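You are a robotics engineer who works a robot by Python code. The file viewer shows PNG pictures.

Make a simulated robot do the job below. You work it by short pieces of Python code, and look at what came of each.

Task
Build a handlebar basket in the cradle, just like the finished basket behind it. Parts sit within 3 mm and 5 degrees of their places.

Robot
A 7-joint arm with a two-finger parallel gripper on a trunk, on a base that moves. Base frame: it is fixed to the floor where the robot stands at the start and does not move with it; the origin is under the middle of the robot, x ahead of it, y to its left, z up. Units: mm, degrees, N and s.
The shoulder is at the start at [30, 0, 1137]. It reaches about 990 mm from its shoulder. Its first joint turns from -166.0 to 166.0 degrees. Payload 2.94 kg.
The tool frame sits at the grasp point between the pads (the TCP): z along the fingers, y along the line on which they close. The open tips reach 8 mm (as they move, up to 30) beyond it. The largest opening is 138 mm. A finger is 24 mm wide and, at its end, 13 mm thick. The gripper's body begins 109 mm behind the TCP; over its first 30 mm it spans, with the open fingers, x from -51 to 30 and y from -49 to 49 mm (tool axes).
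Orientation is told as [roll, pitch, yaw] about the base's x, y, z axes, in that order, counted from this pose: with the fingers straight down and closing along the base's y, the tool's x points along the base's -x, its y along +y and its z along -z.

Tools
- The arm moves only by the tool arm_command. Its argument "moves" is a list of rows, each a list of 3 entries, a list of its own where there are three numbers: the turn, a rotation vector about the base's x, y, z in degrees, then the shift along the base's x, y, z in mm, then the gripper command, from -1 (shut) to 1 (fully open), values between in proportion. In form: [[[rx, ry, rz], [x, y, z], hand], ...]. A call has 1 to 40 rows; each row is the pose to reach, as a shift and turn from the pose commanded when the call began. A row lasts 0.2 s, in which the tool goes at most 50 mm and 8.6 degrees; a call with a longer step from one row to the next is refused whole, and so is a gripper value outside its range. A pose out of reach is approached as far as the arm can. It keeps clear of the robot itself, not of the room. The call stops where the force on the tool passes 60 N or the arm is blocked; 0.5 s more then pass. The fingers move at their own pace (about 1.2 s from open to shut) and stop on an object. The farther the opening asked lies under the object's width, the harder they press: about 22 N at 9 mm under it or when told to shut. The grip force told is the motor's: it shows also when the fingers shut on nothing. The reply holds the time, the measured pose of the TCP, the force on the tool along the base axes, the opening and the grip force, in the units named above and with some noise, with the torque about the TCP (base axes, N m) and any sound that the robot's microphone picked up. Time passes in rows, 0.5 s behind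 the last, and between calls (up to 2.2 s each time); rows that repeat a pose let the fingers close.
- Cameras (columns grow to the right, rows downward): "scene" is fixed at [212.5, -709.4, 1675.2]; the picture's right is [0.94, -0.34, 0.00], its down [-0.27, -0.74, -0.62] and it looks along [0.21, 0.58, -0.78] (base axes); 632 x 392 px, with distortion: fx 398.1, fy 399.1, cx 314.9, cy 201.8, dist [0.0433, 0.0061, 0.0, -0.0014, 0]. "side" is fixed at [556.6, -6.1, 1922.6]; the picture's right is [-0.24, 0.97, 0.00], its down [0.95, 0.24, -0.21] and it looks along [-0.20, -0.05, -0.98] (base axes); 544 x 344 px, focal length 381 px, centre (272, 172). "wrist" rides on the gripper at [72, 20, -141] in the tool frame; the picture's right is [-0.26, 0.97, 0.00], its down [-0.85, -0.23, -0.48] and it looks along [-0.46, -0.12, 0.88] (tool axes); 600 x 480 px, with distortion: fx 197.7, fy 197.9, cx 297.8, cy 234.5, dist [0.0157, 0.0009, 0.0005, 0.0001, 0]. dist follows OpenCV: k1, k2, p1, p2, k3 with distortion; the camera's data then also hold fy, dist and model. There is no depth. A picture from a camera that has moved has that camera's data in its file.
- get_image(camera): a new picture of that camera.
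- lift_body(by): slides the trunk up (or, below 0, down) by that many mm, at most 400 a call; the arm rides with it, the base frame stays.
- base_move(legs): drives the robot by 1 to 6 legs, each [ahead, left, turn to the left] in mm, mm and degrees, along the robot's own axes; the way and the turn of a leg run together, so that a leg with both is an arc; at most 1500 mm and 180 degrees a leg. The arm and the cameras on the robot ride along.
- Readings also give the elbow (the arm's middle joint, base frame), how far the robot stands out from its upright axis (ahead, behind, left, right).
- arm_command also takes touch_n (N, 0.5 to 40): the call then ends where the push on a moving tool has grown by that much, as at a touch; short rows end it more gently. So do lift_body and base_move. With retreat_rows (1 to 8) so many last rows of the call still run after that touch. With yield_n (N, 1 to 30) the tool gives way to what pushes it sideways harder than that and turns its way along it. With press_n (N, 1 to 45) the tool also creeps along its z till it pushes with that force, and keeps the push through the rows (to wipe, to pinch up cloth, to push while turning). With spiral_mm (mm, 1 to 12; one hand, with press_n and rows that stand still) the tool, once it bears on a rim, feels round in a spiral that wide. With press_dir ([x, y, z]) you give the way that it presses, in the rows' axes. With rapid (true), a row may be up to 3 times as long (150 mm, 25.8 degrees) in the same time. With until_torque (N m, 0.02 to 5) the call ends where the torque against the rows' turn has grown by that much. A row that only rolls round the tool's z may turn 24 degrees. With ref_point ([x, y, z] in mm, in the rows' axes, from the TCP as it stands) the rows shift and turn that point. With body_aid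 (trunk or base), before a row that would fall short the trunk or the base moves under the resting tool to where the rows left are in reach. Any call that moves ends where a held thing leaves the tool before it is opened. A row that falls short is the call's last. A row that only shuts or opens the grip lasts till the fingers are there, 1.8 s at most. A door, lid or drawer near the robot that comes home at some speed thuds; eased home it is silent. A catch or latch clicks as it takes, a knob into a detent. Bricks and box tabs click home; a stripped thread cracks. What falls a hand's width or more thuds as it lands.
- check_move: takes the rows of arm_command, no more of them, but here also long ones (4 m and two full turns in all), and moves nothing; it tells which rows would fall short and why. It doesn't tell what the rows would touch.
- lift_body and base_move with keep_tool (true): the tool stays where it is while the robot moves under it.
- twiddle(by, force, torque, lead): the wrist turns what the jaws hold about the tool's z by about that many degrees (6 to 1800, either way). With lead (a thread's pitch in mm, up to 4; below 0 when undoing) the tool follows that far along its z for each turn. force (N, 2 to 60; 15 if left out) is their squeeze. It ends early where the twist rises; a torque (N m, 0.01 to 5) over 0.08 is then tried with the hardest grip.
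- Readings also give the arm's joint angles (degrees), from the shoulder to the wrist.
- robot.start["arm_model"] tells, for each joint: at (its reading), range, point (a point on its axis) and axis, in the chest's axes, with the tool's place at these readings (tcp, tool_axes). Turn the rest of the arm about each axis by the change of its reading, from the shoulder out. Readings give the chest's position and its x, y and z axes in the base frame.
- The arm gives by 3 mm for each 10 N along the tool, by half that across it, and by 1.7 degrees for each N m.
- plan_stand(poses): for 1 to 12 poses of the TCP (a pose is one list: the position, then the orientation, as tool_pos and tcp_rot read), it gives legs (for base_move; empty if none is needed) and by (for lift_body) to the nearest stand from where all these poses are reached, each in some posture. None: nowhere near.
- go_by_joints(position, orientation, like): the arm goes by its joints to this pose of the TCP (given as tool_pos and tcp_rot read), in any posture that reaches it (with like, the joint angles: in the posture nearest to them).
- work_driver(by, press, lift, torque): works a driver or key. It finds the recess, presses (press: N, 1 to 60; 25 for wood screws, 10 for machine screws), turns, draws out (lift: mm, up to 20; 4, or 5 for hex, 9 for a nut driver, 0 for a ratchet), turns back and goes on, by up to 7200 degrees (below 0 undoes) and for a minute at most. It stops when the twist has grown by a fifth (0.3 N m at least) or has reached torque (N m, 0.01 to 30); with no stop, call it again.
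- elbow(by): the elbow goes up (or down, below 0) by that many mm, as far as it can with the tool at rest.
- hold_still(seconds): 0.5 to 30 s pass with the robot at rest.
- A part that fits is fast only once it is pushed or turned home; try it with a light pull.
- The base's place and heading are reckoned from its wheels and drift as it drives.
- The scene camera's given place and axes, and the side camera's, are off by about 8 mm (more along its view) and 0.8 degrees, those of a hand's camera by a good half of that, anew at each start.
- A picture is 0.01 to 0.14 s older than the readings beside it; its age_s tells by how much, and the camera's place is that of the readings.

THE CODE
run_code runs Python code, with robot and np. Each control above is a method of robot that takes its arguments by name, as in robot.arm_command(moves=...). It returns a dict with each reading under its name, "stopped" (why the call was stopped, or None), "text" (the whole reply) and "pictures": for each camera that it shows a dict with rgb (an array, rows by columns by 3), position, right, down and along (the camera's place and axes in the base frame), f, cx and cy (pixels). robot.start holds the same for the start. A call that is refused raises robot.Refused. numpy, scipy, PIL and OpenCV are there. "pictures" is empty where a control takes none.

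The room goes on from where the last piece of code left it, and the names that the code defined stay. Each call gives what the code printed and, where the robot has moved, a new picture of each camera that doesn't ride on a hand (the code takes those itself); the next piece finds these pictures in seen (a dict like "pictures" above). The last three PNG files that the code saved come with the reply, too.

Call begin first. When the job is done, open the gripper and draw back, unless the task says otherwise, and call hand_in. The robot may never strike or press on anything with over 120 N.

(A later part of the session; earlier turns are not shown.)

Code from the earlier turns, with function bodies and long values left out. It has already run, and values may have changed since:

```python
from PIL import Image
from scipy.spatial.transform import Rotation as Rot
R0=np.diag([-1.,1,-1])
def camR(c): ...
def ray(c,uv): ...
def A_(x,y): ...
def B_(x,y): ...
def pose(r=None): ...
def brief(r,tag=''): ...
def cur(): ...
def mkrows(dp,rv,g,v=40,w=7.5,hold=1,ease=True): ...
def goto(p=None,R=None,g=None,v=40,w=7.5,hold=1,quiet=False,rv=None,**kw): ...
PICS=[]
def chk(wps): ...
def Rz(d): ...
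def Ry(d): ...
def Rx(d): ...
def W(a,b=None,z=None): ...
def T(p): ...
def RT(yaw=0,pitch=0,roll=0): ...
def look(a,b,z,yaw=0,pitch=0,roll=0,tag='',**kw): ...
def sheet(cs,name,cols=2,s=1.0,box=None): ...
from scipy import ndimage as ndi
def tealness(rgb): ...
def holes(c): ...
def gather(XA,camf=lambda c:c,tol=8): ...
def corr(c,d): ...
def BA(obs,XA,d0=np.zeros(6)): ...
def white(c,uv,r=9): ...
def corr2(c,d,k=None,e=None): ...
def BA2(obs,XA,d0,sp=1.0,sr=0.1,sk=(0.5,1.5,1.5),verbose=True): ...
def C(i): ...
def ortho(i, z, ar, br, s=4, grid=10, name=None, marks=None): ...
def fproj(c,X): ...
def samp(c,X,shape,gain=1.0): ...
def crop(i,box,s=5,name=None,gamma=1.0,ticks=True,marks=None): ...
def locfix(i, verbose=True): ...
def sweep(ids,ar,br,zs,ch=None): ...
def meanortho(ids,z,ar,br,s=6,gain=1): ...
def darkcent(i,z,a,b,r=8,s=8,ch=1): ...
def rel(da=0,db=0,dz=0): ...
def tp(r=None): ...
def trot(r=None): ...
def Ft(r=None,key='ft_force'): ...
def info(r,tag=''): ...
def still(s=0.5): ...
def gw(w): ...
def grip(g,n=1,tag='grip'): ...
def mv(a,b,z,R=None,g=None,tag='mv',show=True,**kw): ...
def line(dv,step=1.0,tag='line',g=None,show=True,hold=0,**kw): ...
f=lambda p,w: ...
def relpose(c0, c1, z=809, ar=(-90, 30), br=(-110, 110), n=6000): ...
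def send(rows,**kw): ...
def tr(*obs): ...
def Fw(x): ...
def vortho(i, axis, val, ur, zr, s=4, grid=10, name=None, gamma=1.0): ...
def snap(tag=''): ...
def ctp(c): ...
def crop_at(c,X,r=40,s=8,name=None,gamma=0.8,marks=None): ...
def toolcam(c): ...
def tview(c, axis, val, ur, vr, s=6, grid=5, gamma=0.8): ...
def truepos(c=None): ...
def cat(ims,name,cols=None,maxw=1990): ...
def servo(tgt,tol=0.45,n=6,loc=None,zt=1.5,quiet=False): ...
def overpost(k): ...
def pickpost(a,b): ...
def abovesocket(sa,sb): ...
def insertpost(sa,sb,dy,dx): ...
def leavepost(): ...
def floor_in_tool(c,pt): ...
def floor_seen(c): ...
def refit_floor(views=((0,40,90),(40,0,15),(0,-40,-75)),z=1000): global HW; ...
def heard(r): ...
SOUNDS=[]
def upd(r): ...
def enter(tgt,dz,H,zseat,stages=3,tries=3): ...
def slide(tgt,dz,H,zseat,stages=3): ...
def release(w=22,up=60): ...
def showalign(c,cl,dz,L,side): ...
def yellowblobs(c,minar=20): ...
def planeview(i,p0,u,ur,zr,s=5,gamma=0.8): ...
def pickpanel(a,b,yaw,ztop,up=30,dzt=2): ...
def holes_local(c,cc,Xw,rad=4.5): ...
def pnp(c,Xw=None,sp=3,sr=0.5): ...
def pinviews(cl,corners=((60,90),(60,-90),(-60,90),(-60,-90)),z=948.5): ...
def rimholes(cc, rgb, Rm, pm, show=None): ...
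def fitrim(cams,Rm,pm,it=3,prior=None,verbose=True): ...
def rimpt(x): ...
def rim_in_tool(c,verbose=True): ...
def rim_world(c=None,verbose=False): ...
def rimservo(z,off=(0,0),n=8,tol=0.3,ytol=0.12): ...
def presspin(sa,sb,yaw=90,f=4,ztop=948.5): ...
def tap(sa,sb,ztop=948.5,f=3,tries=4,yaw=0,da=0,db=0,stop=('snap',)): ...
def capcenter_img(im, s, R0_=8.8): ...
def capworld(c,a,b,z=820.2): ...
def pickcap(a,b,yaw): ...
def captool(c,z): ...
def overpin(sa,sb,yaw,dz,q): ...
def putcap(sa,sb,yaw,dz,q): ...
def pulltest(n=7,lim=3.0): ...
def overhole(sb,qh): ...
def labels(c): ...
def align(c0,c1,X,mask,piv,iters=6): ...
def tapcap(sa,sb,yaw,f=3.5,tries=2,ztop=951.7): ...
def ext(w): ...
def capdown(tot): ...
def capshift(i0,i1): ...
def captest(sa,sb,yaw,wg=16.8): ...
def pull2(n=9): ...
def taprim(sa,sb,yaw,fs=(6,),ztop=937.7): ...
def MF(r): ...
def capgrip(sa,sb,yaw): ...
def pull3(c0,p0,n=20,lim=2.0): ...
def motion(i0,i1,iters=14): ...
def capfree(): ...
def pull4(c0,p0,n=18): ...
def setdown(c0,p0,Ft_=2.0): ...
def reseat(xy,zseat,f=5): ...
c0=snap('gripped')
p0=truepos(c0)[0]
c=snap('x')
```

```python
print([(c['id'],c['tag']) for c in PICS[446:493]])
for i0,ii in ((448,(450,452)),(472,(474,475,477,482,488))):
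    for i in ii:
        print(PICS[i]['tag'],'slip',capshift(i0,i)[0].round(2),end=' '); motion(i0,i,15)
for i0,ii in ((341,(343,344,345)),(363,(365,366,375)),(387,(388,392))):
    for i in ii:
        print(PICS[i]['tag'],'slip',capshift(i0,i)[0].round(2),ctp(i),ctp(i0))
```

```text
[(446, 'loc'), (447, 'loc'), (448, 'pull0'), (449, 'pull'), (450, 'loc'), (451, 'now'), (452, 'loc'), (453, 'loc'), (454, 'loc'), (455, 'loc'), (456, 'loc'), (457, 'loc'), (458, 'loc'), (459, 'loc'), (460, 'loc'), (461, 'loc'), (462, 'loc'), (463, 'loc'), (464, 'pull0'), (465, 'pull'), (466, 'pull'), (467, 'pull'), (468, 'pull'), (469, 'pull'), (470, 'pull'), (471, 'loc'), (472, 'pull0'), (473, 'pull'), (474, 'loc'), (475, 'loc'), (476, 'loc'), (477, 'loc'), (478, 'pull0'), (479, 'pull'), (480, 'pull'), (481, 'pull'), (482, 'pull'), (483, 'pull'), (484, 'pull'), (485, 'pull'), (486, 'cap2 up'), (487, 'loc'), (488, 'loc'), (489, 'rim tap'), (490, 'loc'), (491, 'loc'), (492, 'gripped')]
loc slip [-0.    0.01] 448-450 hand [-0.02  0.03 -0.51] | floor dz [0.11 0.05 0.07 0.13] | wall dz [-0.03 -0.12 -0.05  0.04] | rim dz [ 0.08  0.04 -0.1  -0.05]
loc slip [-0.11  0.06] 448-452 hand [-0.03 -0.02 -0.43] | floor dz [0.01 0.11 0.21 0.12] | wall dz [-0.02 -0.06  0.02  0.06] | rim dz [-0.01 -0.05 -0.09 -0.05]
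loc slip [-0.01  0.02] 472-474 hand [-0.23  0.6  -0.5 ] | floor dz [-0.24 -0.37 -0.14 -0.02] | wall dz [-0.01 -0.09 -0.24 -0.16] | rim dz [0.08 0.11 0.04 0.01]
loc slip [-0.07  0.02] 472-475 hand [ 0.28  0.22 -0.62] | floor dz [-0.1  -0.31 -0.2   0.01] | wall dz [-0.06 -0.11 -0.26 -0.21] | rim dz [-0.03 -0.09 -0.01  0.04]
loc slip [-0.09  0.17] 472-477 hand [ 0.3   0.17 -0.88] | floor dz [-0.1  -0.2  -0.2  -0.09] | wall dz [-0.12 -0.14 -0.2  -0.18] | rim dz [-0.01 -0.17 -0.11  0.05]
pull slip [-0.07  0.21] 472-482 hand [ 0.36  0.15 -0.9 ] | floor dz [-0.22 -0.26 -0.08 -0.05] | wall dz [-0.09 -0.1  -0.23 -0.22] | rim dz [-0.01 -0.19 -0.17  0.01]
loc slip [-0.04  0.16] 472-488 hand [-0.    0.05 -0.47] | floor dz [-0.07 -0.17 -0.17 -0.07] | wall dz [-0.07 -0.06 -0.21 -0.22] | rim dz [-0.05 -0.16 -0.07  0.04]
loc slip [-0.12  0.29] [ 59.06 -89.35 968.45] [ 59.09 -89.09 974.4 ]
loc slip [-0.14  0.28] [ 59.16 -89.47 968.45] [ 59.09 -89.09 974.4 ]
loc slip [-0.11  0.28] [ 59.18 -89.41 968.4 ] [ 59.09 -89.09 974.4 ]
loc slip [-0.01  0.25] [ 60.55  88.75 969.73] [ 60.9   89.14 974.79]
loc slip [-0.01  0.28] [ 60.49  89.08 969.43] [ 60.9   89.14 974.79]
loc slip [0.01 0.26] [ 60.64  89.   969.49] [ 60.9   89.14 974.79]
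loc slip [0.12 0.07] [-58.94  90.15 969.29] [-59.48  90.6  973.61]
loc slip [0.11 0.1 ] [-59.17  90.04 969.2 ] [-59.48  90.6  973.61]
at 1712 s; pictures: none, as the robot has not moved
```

```python
def level(i0):
    c=snap('lvl'); p=truepos(c)[0]; c0=PICS[i0]; lab,X=labels(c0); piv=W(0,0,812); er=lambda m,k=2:ndi.binary_erosion(m,iterations=k)
    xi=align(c0,c,X,er((lab==3)|(lab==4),3),piv,20)[0]; d=-(xi[:3]+np.cross(np.radians(xi[3:]),c0['tp']-piv)); d=T(piv+d)-T(piv)
    s=capshift(i0,c['id'])[0]; print('   hand vs basket',d.round(2),'slip',s.round(2),'cap level %.2f'%(d[2]+s[1]/0.42)); return d,s
level(526)
for fN in (10,15):
    r=line((0,0,-7),0.25,touch_n=fN); level(526)
    if heard(r): break
```

```text
hand vs basket [-0.49 -0.52 -0.54] slip [0.01 0.03] cap level -0.47
   SOUND (1715.6, ['heard: snap'], array([-62.,  90., 970.]))
line T [-62.2  89.5 969.7] rot [ 0.   0.  89.5] F [-0.3 -1.1 -1. ] M [ 0.   -0.01  0.02] w 18.8 g 20.3 stop stopped in row 16: the force on the tool changed by as much as was asked; the commanded pose now lies on the row's line, as far along as the tool got heard: snap
   hand vs basket [-0.3  -0.28 -0.51] slip [0.01 0.01] cap level -0.47
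at 1716 s; pictures: scene, side
```

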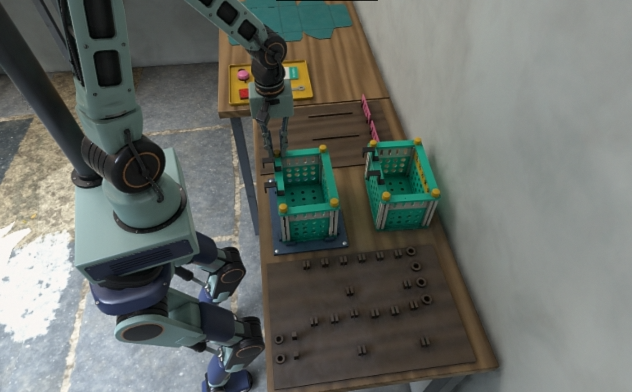

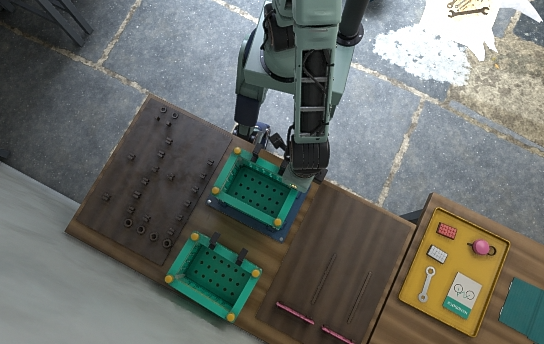

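```python
r=grip(gw(25),3); level(526)
r=grip(gw(21)); r=grip(gw(8),3); level(526)
```

```text
grip T [-62.2  89.5 969.8] rot [ 0.   0.  89.5] F [-0.1 -0.1  0.2] M [ 0.01  0.   -0.03] w 24.6 g 0.0 stop None 
   hand vs basket [-0.29 -0.3  -0.41] slip [ 0.43 -0.34] cap level -1.21
grip T [-62.2  89.5 969.8] rot [ 0.   0.  89.5] F [ 0.1  0.1 -0. ] M [-0.02  0.06  0.02] w 21.0 g 0.0 stop None 
   SOUND (1718.1, ['heard: snap'], array([-62.,  90., 970.]))
grip T [-62.   89.9 970.1] rot [-0.  -0.1 89.5] F [0.  0.6 0.3] M [0.05 0.   0.04] w 18.6 g 22.2 stop None heard: snap
   hand vs basket [-0.15  0.05  0.03] slip [0.   0.02] cap level 0.08
at 1718 s; pictures: scene, side
```

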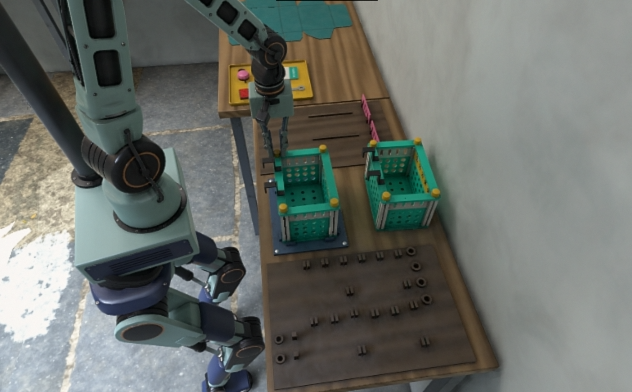

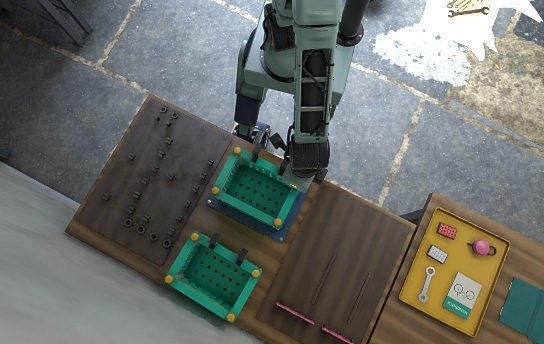

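```python
capfree()
print(taprim(-33,-92.5,0,fs=(9,14)))
c=snap('rim tap'); crop(c,(200,100,400,270),5,'a.png',0.7)
```

```text
grip T [-62.1  89.7 969.1] rot [-0.  -0.1 89.5] F [0.1 0.3 0.2] M [-0.02 -0.   -0.01] w 27.9 g 0.1 stop None 
   SOUND (1734.5, ['heard: pop, snap'], array([-33., -92., 963.]))
rim -33 -92 9 T [-32.7 -91.6 963.3] rot [0.2 0.1 0.3] F [-0.9  0.2  0.8] M [ 0.02 -0.02 -0.01] w 0.1 g 17.5 stop stopped in row 28: the force on the tool changed by as much as was asked; the commanded pose now lies on the row's line, as far along as the tool got heard: pop, snap
[['heard: pop, snap']]
at 1735 s; pictures: scene, side, a.png
```

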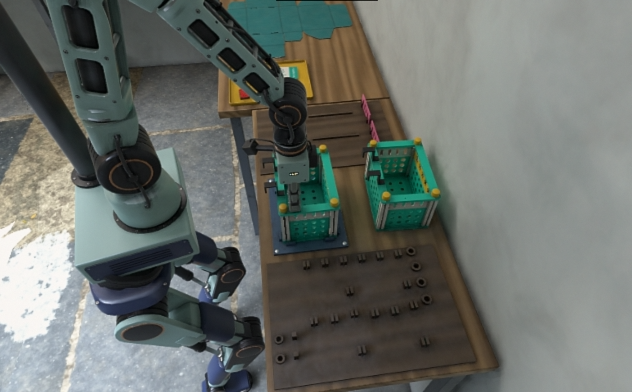

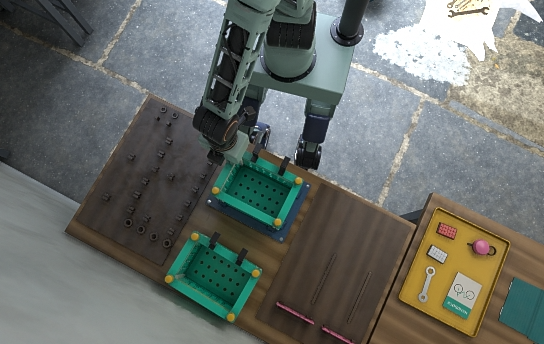

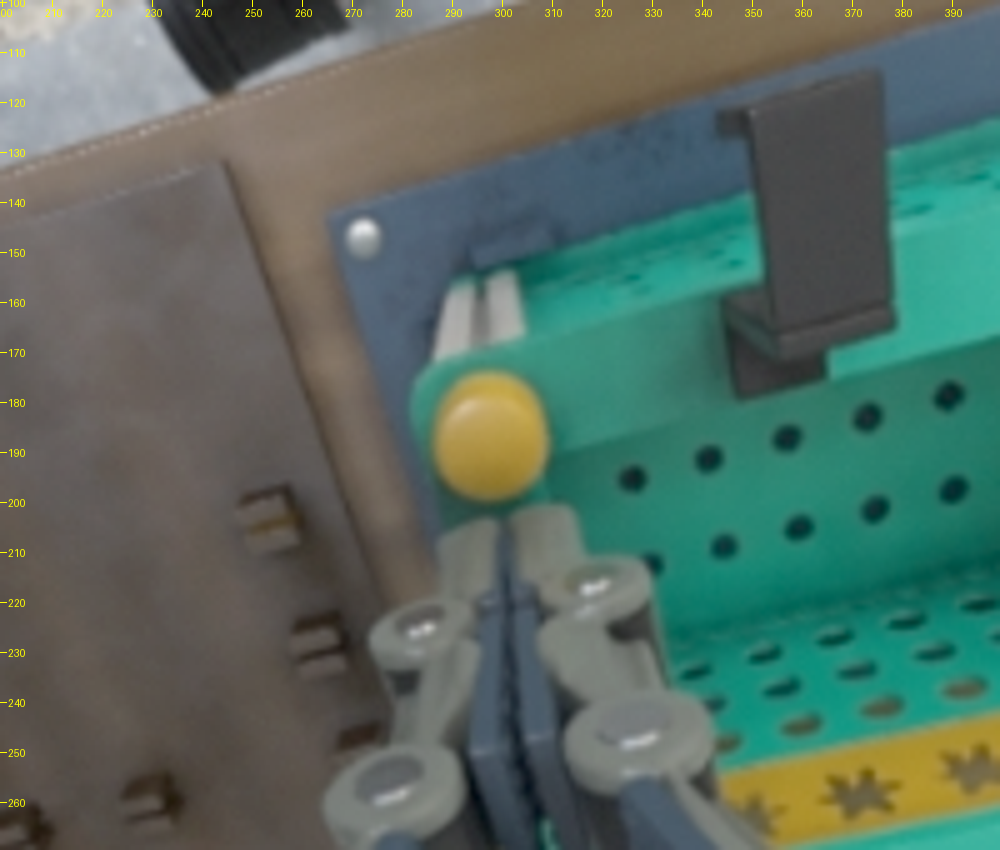

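```python
REF={}
for c in PICS:
    for k,nm in ((1,'NR'),(2,'FR'),(3,'FL'),(4,'NL')):
        if c['tag']=='cap%d done'%k: REF[nm]=c['id']
print(REF,{k:(ctp(v),PICS[v]['width'],PICS[v]['trot']) for k,v in REF.items()})
COR={'NR':(-60,-90,-90),'FR':(60,-90,-90),'FL':(60,90,90),'NL':(-60,90,90)}
def revisit(names,n=3):
    out={}
    for nm in names:
        i=REF[nm]; p=ctp(i); yaw=COR[nm][2]; t=tp()
        mv(t[0],t[1],1040,show=False)
        if abs(trot()[2]-yaw)>100: mv(0,0,1040,RT(0),show=False)
        mv(p[0],p[1],1040,RT(yaw),g=gw(30),show=False); out[nm]=[]
        for k in range(n):
            mv(p[0],p[1],p[2]+(4 if k else 10),RT(yaw),v=15,show=False); mv(p[0],p[1],p[2],RT(yaw),v=5,show=False,hold=2)
            c=snap('rev '+nm); truepos(c); out[nm].append(c['id'])
    t=tp(); mv(t[0],t[1],1040,show=False); return out
RV=revisit(['NR','FR','FL','NL']); print(RV)
```

```text
{'NR': 333, 'FR': 355, 'FL': 376, 'NL': 393} {'NR': (array([-60.61, -89.63, 992.65]), 30.1, array([   0.43,    0.05, -102.41])), 'FR': (array([ 58.37, -89.27, 993.43]), 29.5, array([  -0.1 ,   -0.22, -102.67])), 'FL': (array([ 60.36,  88.56, 995.02]), 30.4, array([-0.25,  0.02, 77.46])), 'NL': (array([-60.32,  89.62, 994.4 ]), 29.9, array([-0.25, -0.06, 77.27]))}
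{'NR': [548, 549, 550], 'FR': [551, 552, 553], 'FL': [554, 555, 556], 'NL': [557, 558, 559]}
at 1778 s; pictures: scene, side
```

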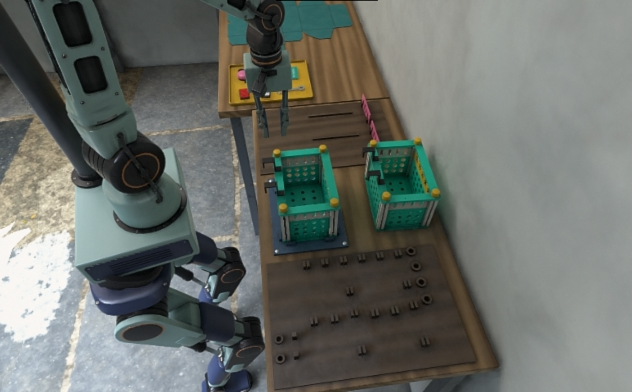

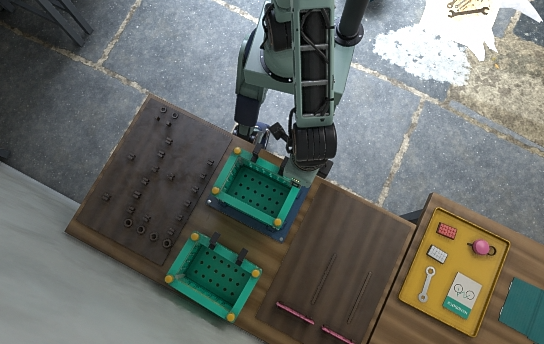

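```python
def prep(c,mode=0):
    if mode==0:
        g=np.log(c['rgb'].astype(float)+12); return ndi.gaussian_filter(g,(0.9,0.9,0))-ndi.gaussian_filter(g,(4,4,0))
    r=c['rgb'].astype(float); y=(r[...,0]-r[...,2])/(r.sum(2)+20); y=np.clip(y,-0.0,0.3); return ndi.gaussian_filter(y,0.8)[...,None]
def align2(c0,I0,I1,X,mask,piv,xi0,Bm,iters=25,thr=0.012):
    cc=C(c0); gy,gx=np.gradient(I0,axis=(0,1)); mask=mask&(np.hypot(gx,gy).max(2)>thr); mask[:8]=mask[-8:]=False; mask[:,:8]=mask[:,-8:]=False
    v,u=np.nonzero(mask); P=X[v,u]; U0=fproj(cc,P); xi=xi0.copy(); nc=I0.shape[2]
    mot=lambda xi:fproj(cc,P+xi[:3]+np.cross(np.radians(xi[3:]),P-piv))-U0
    J=np.stack([mot(b*0.1)/0.1 for b in Bm],2); A=(gx[v,u][:,:,None]*J[:,None,0]+gy[v,u][:,:,None]*J[:,None,1]).reshape(-1,len(Bm))
    sp=[ndi.spline_filter(I1[...,k]) for k in range(nc)]
    for it in range(iters):
        d=mot(xi); r=(I0[v,u]-np.stack([ndi.map_coordinates(sp[k],[v+d[:,1],u+d[:,0]],order=3,mode='nearest',prefilter=False) for k in range(nc)],1)).ravel()
        s=1.5*np.median(np.abs(r))+1e-4; w=1/(1+(r/(2*s))**2); dx=np.linalg.solve((A*w[:,None]).T@A,(A*w[:,None]).T@r); xi+=1.5*dx@Bm
        if np.abs(dx).max()<5e-4: break
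    return xi
def capdev(i0,i1,corners):
    c0,c1=PICS[i0],PICS[i1]; lab,X=labels(c0); piv=W(0,0,812); er=lambda m,k=2:ndi.binary_erosion(m,iterations=k)
    I0,I1=prep(c0),prep(c1); E=np.eye(6)
    # start from the PnP poses
    a,b=C(c0),C(c1); Rm=camR(a)@camR(b).T; xi0=np.r_[a['position']+Rm@(piv-b['position'])-piv,Rot.from_matrix(Rm).as_rotvec(degrees=True)]
    xs=align2(c0,I0,I1,X,er((lab==1)|(lab==2),5),piv,xi0,E); xf=align2(c0,I0,I1,X,er(lab==3,3),piv,xi0*[1,1,0,0,0,1]+xs*[0,0,1,1,1,0],E[[0,1,5]])
    Y0,Y1=prep(c0,1),prep(c1,1); out={}
    vv,uu=np.mgrid[0:480,0:600]
    for nm in corners:
        Pc=Fw([COR[nm][0],COR[nm][1],945-812]); u=fproj(a,Pc[None])[0]
        if not(20<u[0]<580 and 20<u[1]<460): continue
        m=np.hypot(uu-u[0],vv-u[1])<22; yel=m&(Y0[...,0]>0.15)
        if yel.sum()<40: continue
        dist=np.linalg.norm(Pc-a['position']); Xc=np.zeros_like(X); sel=ndi.binary_dilation(yel,iterations=3); Xc[sel]=a['position']+ray(a,np.c_[uu[sel],vv[sel]])*dist
        xc=align2(c0,Y0,Y1,Xc,sel,piv,xf,E[[0,1]],thr=0.005); d=(xc-xf)[:3]; out[nm]=(T(piv+d)-T(piv))[:2].round(2)
    return out,(T(piv+(xf-xs)[:3])-T(piv)).round(2),round((xf-xs)[5],2)
for nm,ids in RV.items():
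    for i in ids: print(nm,i,capdev(REF[nm],i,list(COR)))
cat([crop(PICS[i],(285,190,322,225),12,None,0.7) for nm in RV for i in (REF[nm],RV[nm][0])],'a.png',4)
```

```text
NR 548 ({'NR': array([0.08, 0.02])}, array([-0.49,  0.16,  0.  ]), np.float64(0.6))
NR 549 ({'NR': array([0.09, 0.01])}, array([-0.49,  0.19,  0.  ]), np.float64(0.57))
NR 550 ({'NR': array([0.12, 0.03])}, array([-0.47,  0.24,  0.  ]), np.float64(0.54))
FR 551 ({'NR': array([-0.14,  0.04]), 'FR': array([-0.1 , -0.08])}, array([-0.93,  0.69,  0.  ]), np.float64(0.39))
FR 552 ({'NR': array([-0.08,  0.12]), 'FR': array([-0.06, -0.02])}, array([-0.96,  0.67,  0.  ]), np.float64(0.37))
FR 553 ({'NR': array([-0.08,  0.09]), 'FR': array([-0.1 , -0.09])}, array([-0.95,  0.7 ,  0.  ]), np.float64(0.38))
FL 554 ({'FL': array([-0.03,  0.02])}, array([-1.04, -0.24,  0.  ]), np.float64(0.24))
FL 555 ({'FL': array([-0.05,  0.15])}, array([-1.12, -0.32,  0.  ]), np.float64(0.21))
FL 556 ({'FL': array([-0.06,  0.19])}, array([-1.18, -0.25,  0.  ]), np.float64(0.2))
NL 557 ({'FL': array([ 0.17, -0.02]), 'NL': array([0.12, 0.25])}, array([-0.9 , -0.27,  0.  ]), np.float64(0.25))
NL 558 ({'FL': array([0.16, 0.06]), 'NL': array([0.08, 0.19])}, array([-0.89, -0.27,  0.  ]), np.float64(0.23))
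NL 559 ({'FL': array([0.13, 0.02]), 'NL': array([-0.05,  0.26])}, array([-0.89, -0.22,  0.  ]), np.float64(0.24))
at 1778 s; pictures: a.png
```

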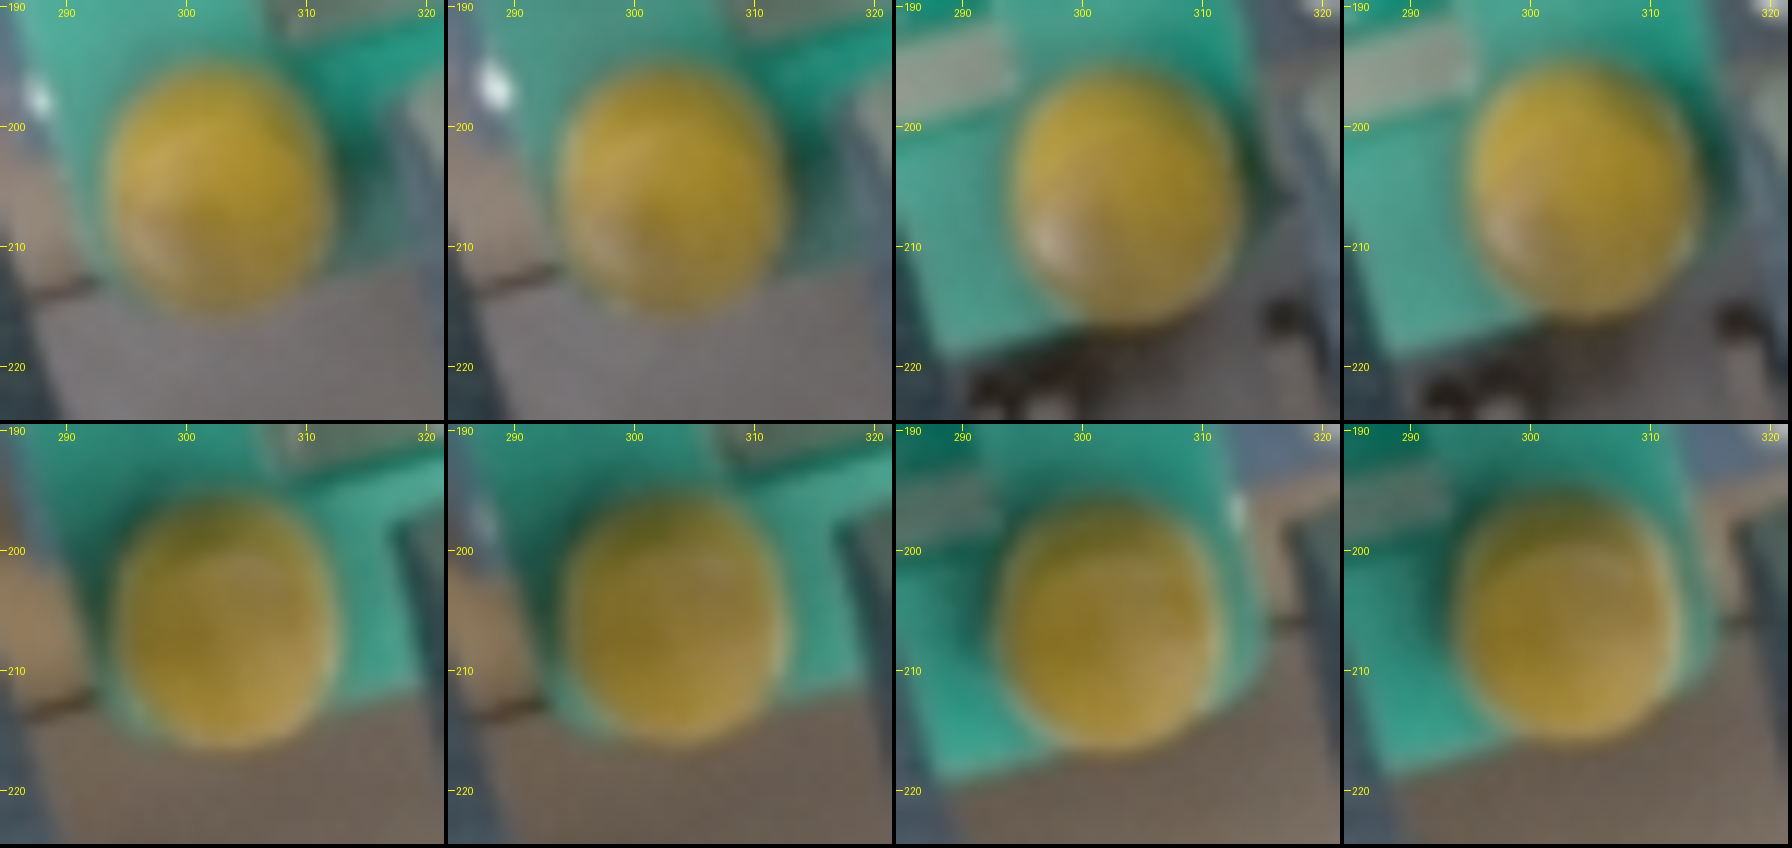

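```python
def probe(nm,da=0.55):
    sa,sb,yaw=COR[nm]; p=T(Fw([sa,sb,0])); off=Rz(yaw)@R0@np.array([-0.3,0.15,0]); tg=p[:2]-off[:2]+[da,0]; t=tp()
    mv(t[0],t[1],1040,show=False)
    if abs(trot()[2]-yaw)>100: mv(0,0,1040,RT(0),show=False)
    mv(tg[0],tg[1],1040,RT(yaw),g=gw(28),show=False); mv(tg[0],tg[1],990,RT(yaw),v=15,show=False)
    servo([tg[0],tg[1],990],tol=0.6,n=3,quiet=True)
    r=line((0,0,-19.5),2,touch_n=3,show=False,hold=1); assert r['stopped'] is None
    for k in range(10):
        pp=truepos()[0]; e=tg[0]-pp[0]
        if abs(e)<0.2: break
        line((0.6*e,0,0),0.3,show=False,hold=2)
    print('at',pp,'offset from cap',pp[0]-tg[0]+da)
    still(0.5); c0=snap('probe0'); truepos(c0)
    grip(gw(22)); r=grip(gw(13),3); cm=snap('probe1'); truepos(cm)
    grip(gw(28),3); c1=snap('probe2'); truepos(c1)
    print('during',capdev(c0['id'],cm['id'],list(COR))); print('after',capdev(c0['id'],c1['id'],list(COR)))
    return c0,cm,c1
cs=probe('NR')
```

```text
at [-58.87 -89.22 971.12] offset from cap 0.5018605080774379
grip T [-57.9 -89.4 971.1] rot [ -0.2  -0.1 -89.8] F [ 0.1 -0.   0.2] M [-0.04 -0.01 -0.01] w 22.2 g 0.1 stop None 
grip T [-58.  -89.4 971.1] rot [ -0.2  -0.1 -89.8] F [-0.4  0.2 -0.4] M [-0.    0.02  0.  ] w 18.9 g 11.9 stop None 
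grip T [-58.  -89.4 971.1] rot [ -0.2  -0.1 -89.8] F [-0.2  0.1  0. ] M [-0.01  0.01  0.05] w 28.3 g 0.1 stop None 
during ({'NR': array([-0.26,  0.03]), 'FR': array([ 0.07, -0.12])}, array([0.05, 0.04, 0.  ]), np.float64(0.06))
after ({'NR': array([-0.13, -0.07]), 'FR': array([ 0.04, -0.12])}, array([0.07, 0.03, 0.  ]), np.float64(0.08))
at 1794 s; pictures: scene, side
```

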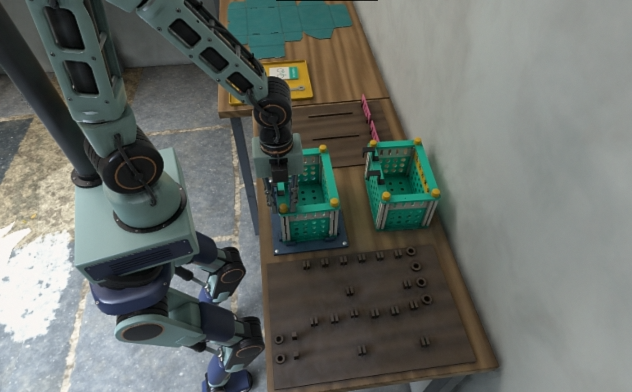

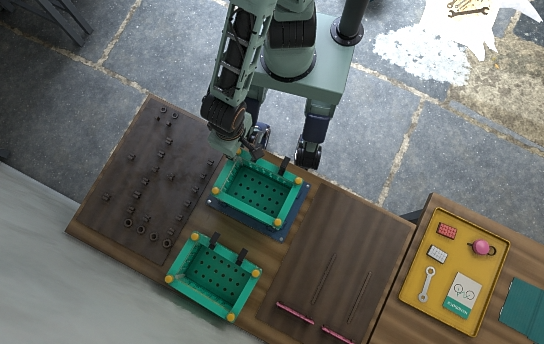

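```python
def nudge(nm,da):
    sa,sb,yaw=COR[nm]; p=T(Fw([sa,sb,0])); off=Rz(yaw)@R0@np.array([-0.3,0.15,0]); tg=p[:2]-off[:2]+[da,0]
    for k in range(10):
        pp=truepos()[0]; e=tg[0]-pp[0]
        if abs(e)<0.2: break
        line((0.6*e,0,0),0.3,show=False,hold=2)
    print('at',pp,'offset from cap',pp[0]-tg[0]+da)
    still(0.5); c0=snap('probe0'); truepos(c0)
    grip(gw(22)); r=grip(gw(13),3); info(still(1.0)); cm=snap('probe1'); truepos(cm)
    grip(gw(28),3); c1=snap('probe2'); truepos(c1)
    print('during',capdev(c0['id'],cm['id'],list(COR))); print('after',capdev(c0['id'],c1['id'],list(COR)))
    return c0,cm,c1
cs=nudge('NR',1.1)
```

```text
at [-59.14 -88.2  970.98] offset from cap 0.23260218079537376
grip T [-59.6 -89.2 970.1] rot [ -0.2  -0.1 -89.8] F [-0.1 -0.1  0. ] M [ 0.    0.   -0.02] w 22.4 g 0.0 stop None 
grip T [-59.6 -89.2 970. ] rot [ -0.2  -0.1 -89.8] F [-0.2 -0.2  0.1] M [-0.05 -0.03  0.01] w 18.5 g 13.2 stop None 
 T [-59.6 -89.2 970. ] rot [ -0.2  -0.1 -89.8] F [ 0.1 -0.1 -0. ] M [-0.01 -0.01  0.  ] w 18.5 g 12.4 stop None 
grip T [-59.5 -89.3 970. ] rot [ -0.2  -0.1 -89.8] F [ 0.  0. -0.] M [-0.02  0.03 -0.01] w 28.4 g 0.0 stop None 
during ({'NR': array([-0.13, -0.02]), 'FR': array([ 0.08, -0.08])}, array([-0.01, -0.03,  0.  ]), np.float64(0.01))
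after ({'NR': array([ 0.01, -0.1 ]), 'FR': array([ 0.05, -0.06])}, array([ 0.  , -0.01,  0.  ]), np.float64(0.01))
at 1806 s; pictures: scene, side
```

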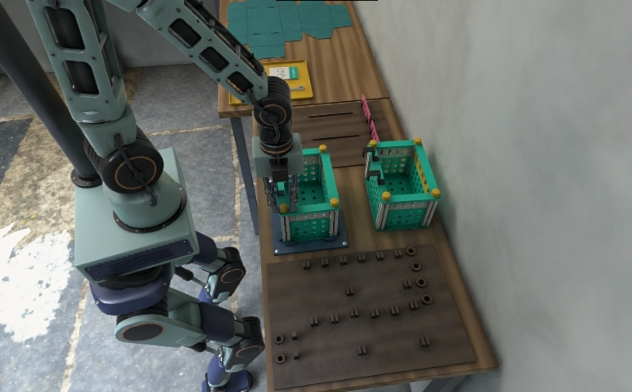

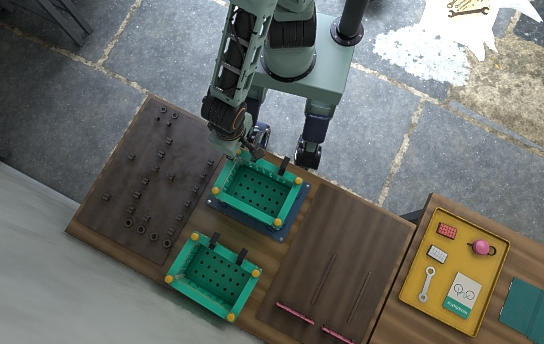

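```python
def nudge(nm,lo=0.8,hi=1.3,sg=1):
    sa,sb,yaw=COR[nm]; p=T(Fw([sa,sb,0])); off=Rz(yaw)@R0@np.array([-0.3,0.15,0]); a0=p[0]-off[0]
    for k in range(25):
        pp=truepos()[0]; o=sg*(pp[0]-a0)
        if lo<=o<=hi: break
        line((sg*0.5*((lo+hi)/2-o),0,0),0.3,show=False,hold=2)
    else: print('no luck'); return
    print('at',pp,'offset from cap',o,'tries',k)
    still(0.5); c0=snap('probe0'); print(truepos(c0))
    grip(gw(22)); r=grip(gw(13),3); info(still(1.0)); cm=snap('probe1'); print(truepos(cm))
    grip(gw(28),3); c1=snap('probe2'); print(truepos(c1))
    print('during',capdev(c0['id'],cm['id'],list(COR))); print('after',capdev(c0['id'],c1['id'],list(COR)))
    return c0,cm,c1
cs=nudge('NR')
```

```text
at [-58.1  -88.31 971.18] offset from cap 1.2666462552529723 tries 5
(array([-58.18, -88.27, 971.15]), 18, np.float64(0.06))
grip T [-58.2 -90.6 969.5] rot [ -0.2  -0.1 -89.8] F [-0.3  0.1 -0.2] M [-0.03 -0.02  0.01] w 22.3 g 0.1 stop None 
grip T [-58.3 -90.9 970. ] rot [ -0.2  -0.1 -89.8] F [-1.  -0.1  0.1] M [ 0.01  0.02 -0.01] w 18.9 g 13.1 stop None 
 T [-58.3 -90.9 970. ] rot [ -0.2  -0.1 -89.8] F [-0.3 -0.2  0. ] M [ 0.   -0.01  0.02] w 18.9 g 13.0 stop None 
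(array([-59.07, -88.29, 970.62]), 18, np.float64(0.04))
grip T [-58.3 -90.9 970. ] rot [ -0.2  -0.1 -89.8] F [-0.2 -0.2 -0. ] M [ 0.02 -0.01  0.02] w 28.7 g 0.0 stop None 
(array([-59.16, -88.32, 970.65]), 18, np.float64(0.04))
during ({'NR': array([-0.1 ,  0.05]), 'FR': array([ 0.06, -0.04])}, array([0.16, 0.06, 0.  ]), np.float64(0.07))
after ({'NR': array([ 0.04, -0.11]), 'FR': array([ 0.06, -0.05])}, array([0.14, 0.07, 0.  ]), np.float64(0.07))
at 1814 s; pictures: scene, side
```

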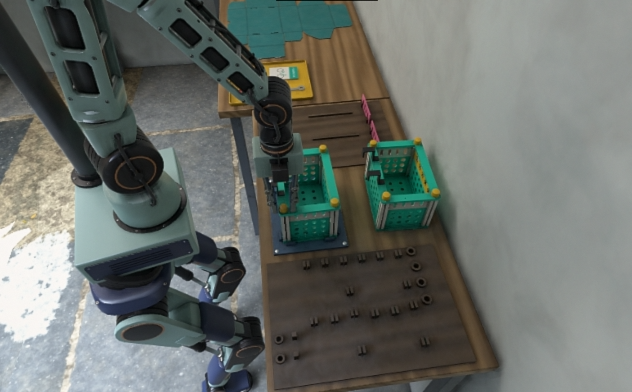

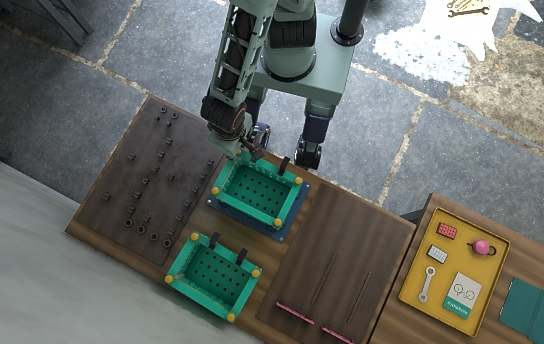

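```python
def togo(nm,da=0.9):
    sa,sb,yaw=COR[nm]; p=T(Fw([sa,sb,0])); off=Rz(yaw)@R0@np.array([-0.3,0.15,0]); tg=p[:2]-off[:2]+[da,0]; t=tp()
    if t[2]<1000: r=line((0,0,25),4,touch_n=3,show=False); assert r['stopped'] is None
    t=tp(); mv(t[0],t[1],1040,show=False)
    if abs(trot()[2]-yaw)>100: mv(0,0,1040,RT(0),show=False)
    mv(tg[0],tg[1],1040,RT(yaw),g=gw(28),show=False); mv(tg[0],tg[1],990,RT(yaw),v=15,show=False)
    servo([tg[0],tg[1],990],tol=0.6,n=3,quiet=True)
    r=line((0,0,-19.5),2,touch_n=3,show=False,hold=1); assert r['stopped'] is None
togo('FR'); cs=nudge('FR',0.7,1.2)
```

```text
at [ 61.79 -89.37 970.46] offset from cap 1.1599705630811172 tries 9
(array([ 61.83, -89.28, 970.58]), 12, np.float64(0.03))
grip T [ 60.6 -89.6 969.6] rot [  0.2  -0.2 -89.9] F [ 0.  -0.2 -0.2] M [ 0.04  0.01 -0.02] w 22.6 g 0.0 stop None 
grip T [ 60.4 -89.5 969.6] rot [  0.1  -0.2 -89.9] F [-1.   0.2  0.2] M [0.02 0.06 0.01] w 18.2 g 10.4 stop None 
 T [ 60.4 -89.5 969.6] rot [  0.1  -0.2 -89.9] F [-2.3  0.3  0.2] M [0.03 0.03 0.01] w 18.2 g 10.7 stop None 
(array([ 60.83, -89.02, 970.53]), 12, np.float64(0.04))
grip T [ 62.2 -88.9 970.4] rot [  0.2  -0.3 -90.2] F [-0.7  0.1  0.3] M [0.02 0.03 0.05] w 28.0 g 0.0 stop None 
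(array([ 61.69, -89.2 , 970.98]), 12, np.float64(0.04))
during ({'NR': array([-0.03,  0.07]), 'FR': array([-0.07,  0.2 ])}, array([-0.01,  0.07,  0.  ]), np.float64(0.0))
after ({'NR': array([0.05, 0.04]), 'FR': array([0.07, 0.03])}, array([ 0.01, -0.1 ,  0.  ]), np.float64(-0.02))
at 1834 s; pictures: scene, side
```

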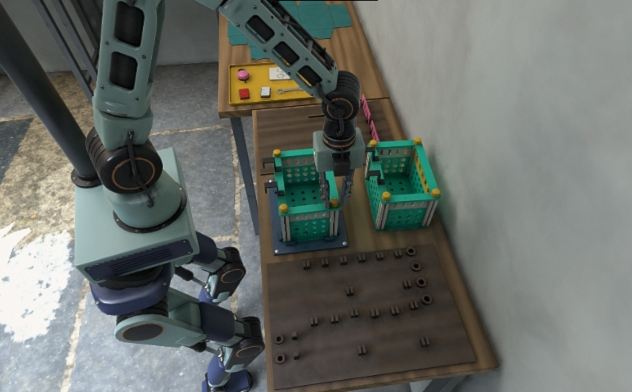

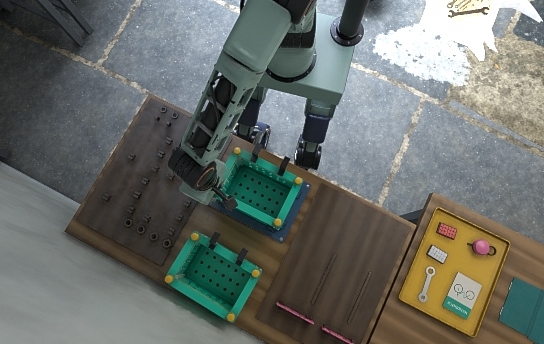

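```python
n0=len(SOUNDS)
togo('FL',0.7); cs=nudge('FL',0.55,1.0)
if len(SOUNDS)==n0:
    togo('NL',0.7); cs=nudge('NL',0.55,1.0)
```

```text
at [ 61.36  91.12 971.04] offset from cap 0.5990981457151534 tries 0
(array([ 61.33,  91.05, 970.92]), 18, np.float64(0.05))
grip T [ 59.6  90.9 970.2] rot [ 0.2  0.  90. ] F [0.5 0.1 0.1] M [-0.02 -0.02 -0.01] w 22.2 g 0.1 stop None 
grip T [ 59.5  90.9 970.1] rot [ 0.2  0.  90. ] F [-0.3 -0.   0.4] M [-0.02  0.02  0.02] w 18.3 g 11.0 stop None 
 T [ 59.5  90.9 970.1] rot [ 0.2  0.  90. ] F [-0.2  0.   0.1] M [ 0.01  0.01 -0.01] w 18.3 g 10.0 stop None 
(array([ 60.63,  91.09, 970.85]), 18, np.float64(0.04))
grip T [ 59.5  90.9 970.1] rot [ 0.2  0.  90. ] F [-0.2  0.  -0.1] M [ 0.    0.03 -0.02] w 27.8 g 0.1 stop None 
(array([ 60.67,  91.03, 970.84]), 18, np.float64(0.05))
during ({'FL': array([0.12, 0.07]), 'NL': array([-0.06, -0.01])}, array([0.25, 0.14, 0.  ]), np.float64(-0.18))
after ({'FL': array([0.02, 0.02]), 'NL': array([-0.1 ,  0.01])}, array([0.25, 0.13, 0.  ]), np.float64(-0.19))
at [-58.31  91.53 969.68] offset from cap 0.9278531481641679 tries 5
(array([-58.28,  91.34, 969.57]), 13, np.float64(0.05))
grip T [-59.8  89.9 969. ] rot [-0.2 -0.1 90. ] F [-0.  -0.4 -0.3] M [-0.02  0.01 -0.02] w 22.0 g 0.1 stop None 
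grip T [-60.   91.  968.9] rot [-0.2 -0.1 90. ] F [-0.2 -0.3 -0. ] M [0.03 0.01 0.  ] w 18.8 g 12.0 stop None 
 T [-60.   91.  968.9] rot [-0.2 -0.1 90. ] F [-0.4  0.2 -0.3] M [ 0.03 -0.03 -0.03] w 18.8 g 12.5 stop None 
(array([-58.83,  91.51, 969.59]), 13, np.float64(0.06))
grip T [-60.   91.  968.9] rot [-0.2 -0.1 90. ] F [ 0.   0.1 -0. ] M [0.03 0.02 0.  ] w 28.4 g 0.0 stop None 
(array([-58.91,  91.62, 969.47]), 13, np.float64(0.05))
during ({'FL': array([-0.04, -0.02]), 'NL': array([0.18, 0.06])}, array([ 0.19, -0.06,  0.  ]), np.float64(-0.12))
after ({'FL': array([-0.04, -0.03]), 'NL': array([ 0.01, -0.13])}, array([ 0.18, -0.07,  0.  ]), np.float64(-0.11))
at 1870 s; pictures: scene, side
```

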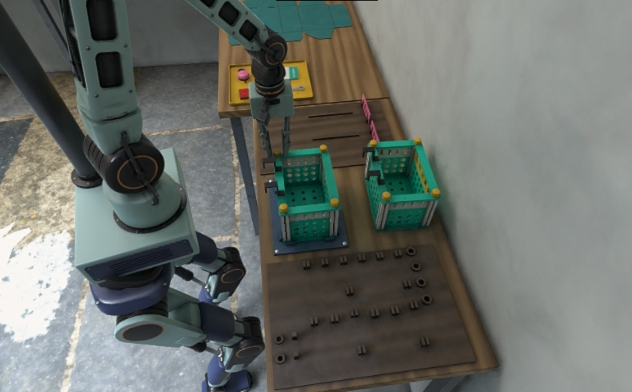

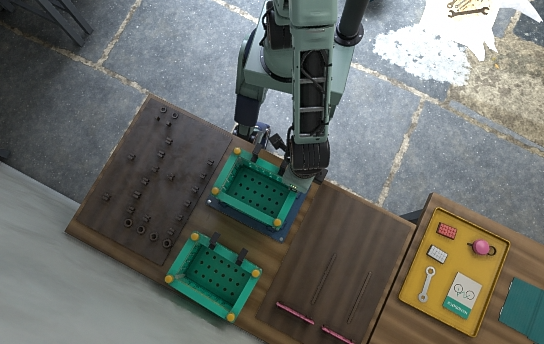

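```python
r=line((0,0,25),4,touch_n=3,show=False); assert r['stopped'] is None
t=tp(); mv(t[0],t[1],1045,g=gw(138),show=False)
mine=[];fin=[]
def view(a,b,z,yaw,lst):
    t=tp()
    if abs(((trot()[2]-yaw)+180)%360-180)>100: mv((t[0]+a)/2,(t[1]+b)/2,1045,RT(0),show=False)
    mv(a,b,z,RT(yaw),v=30,show=False,hold=2); c=snap('final'); lst.append(c['id']); return c
for (da,db,yaw) in ((-30,72,90),(30,72,90)):
    c=view(da,db,1024.4,yaw,mine); truepos(c)
    view(min(254+da,255),6+db,1015,yaw-3,fin) if da<0 else view(254,6+db,1015,yaw-3,fin)
for (da,db,yaw) in ((-30,-72,-90),):
    view(254+da,6+db,1015,yaw-3,fin); c=view(da,db,1024.4,yaw,mine); truepos(c)
t=tp(); mv(t[0],t[1],1045,show=False)
print(mine,fin)
cat([Image.fromarray(PICS[i]['rgb'][:300,50:550]).resize((950,570),Image.BICUBIC) for p in zip(mine,fin) for i in p],'a.png',2)
```

```text
[623, 625, 628] [624, 626, 627]
at 1893 s; pictures: scene, side, a.png
```

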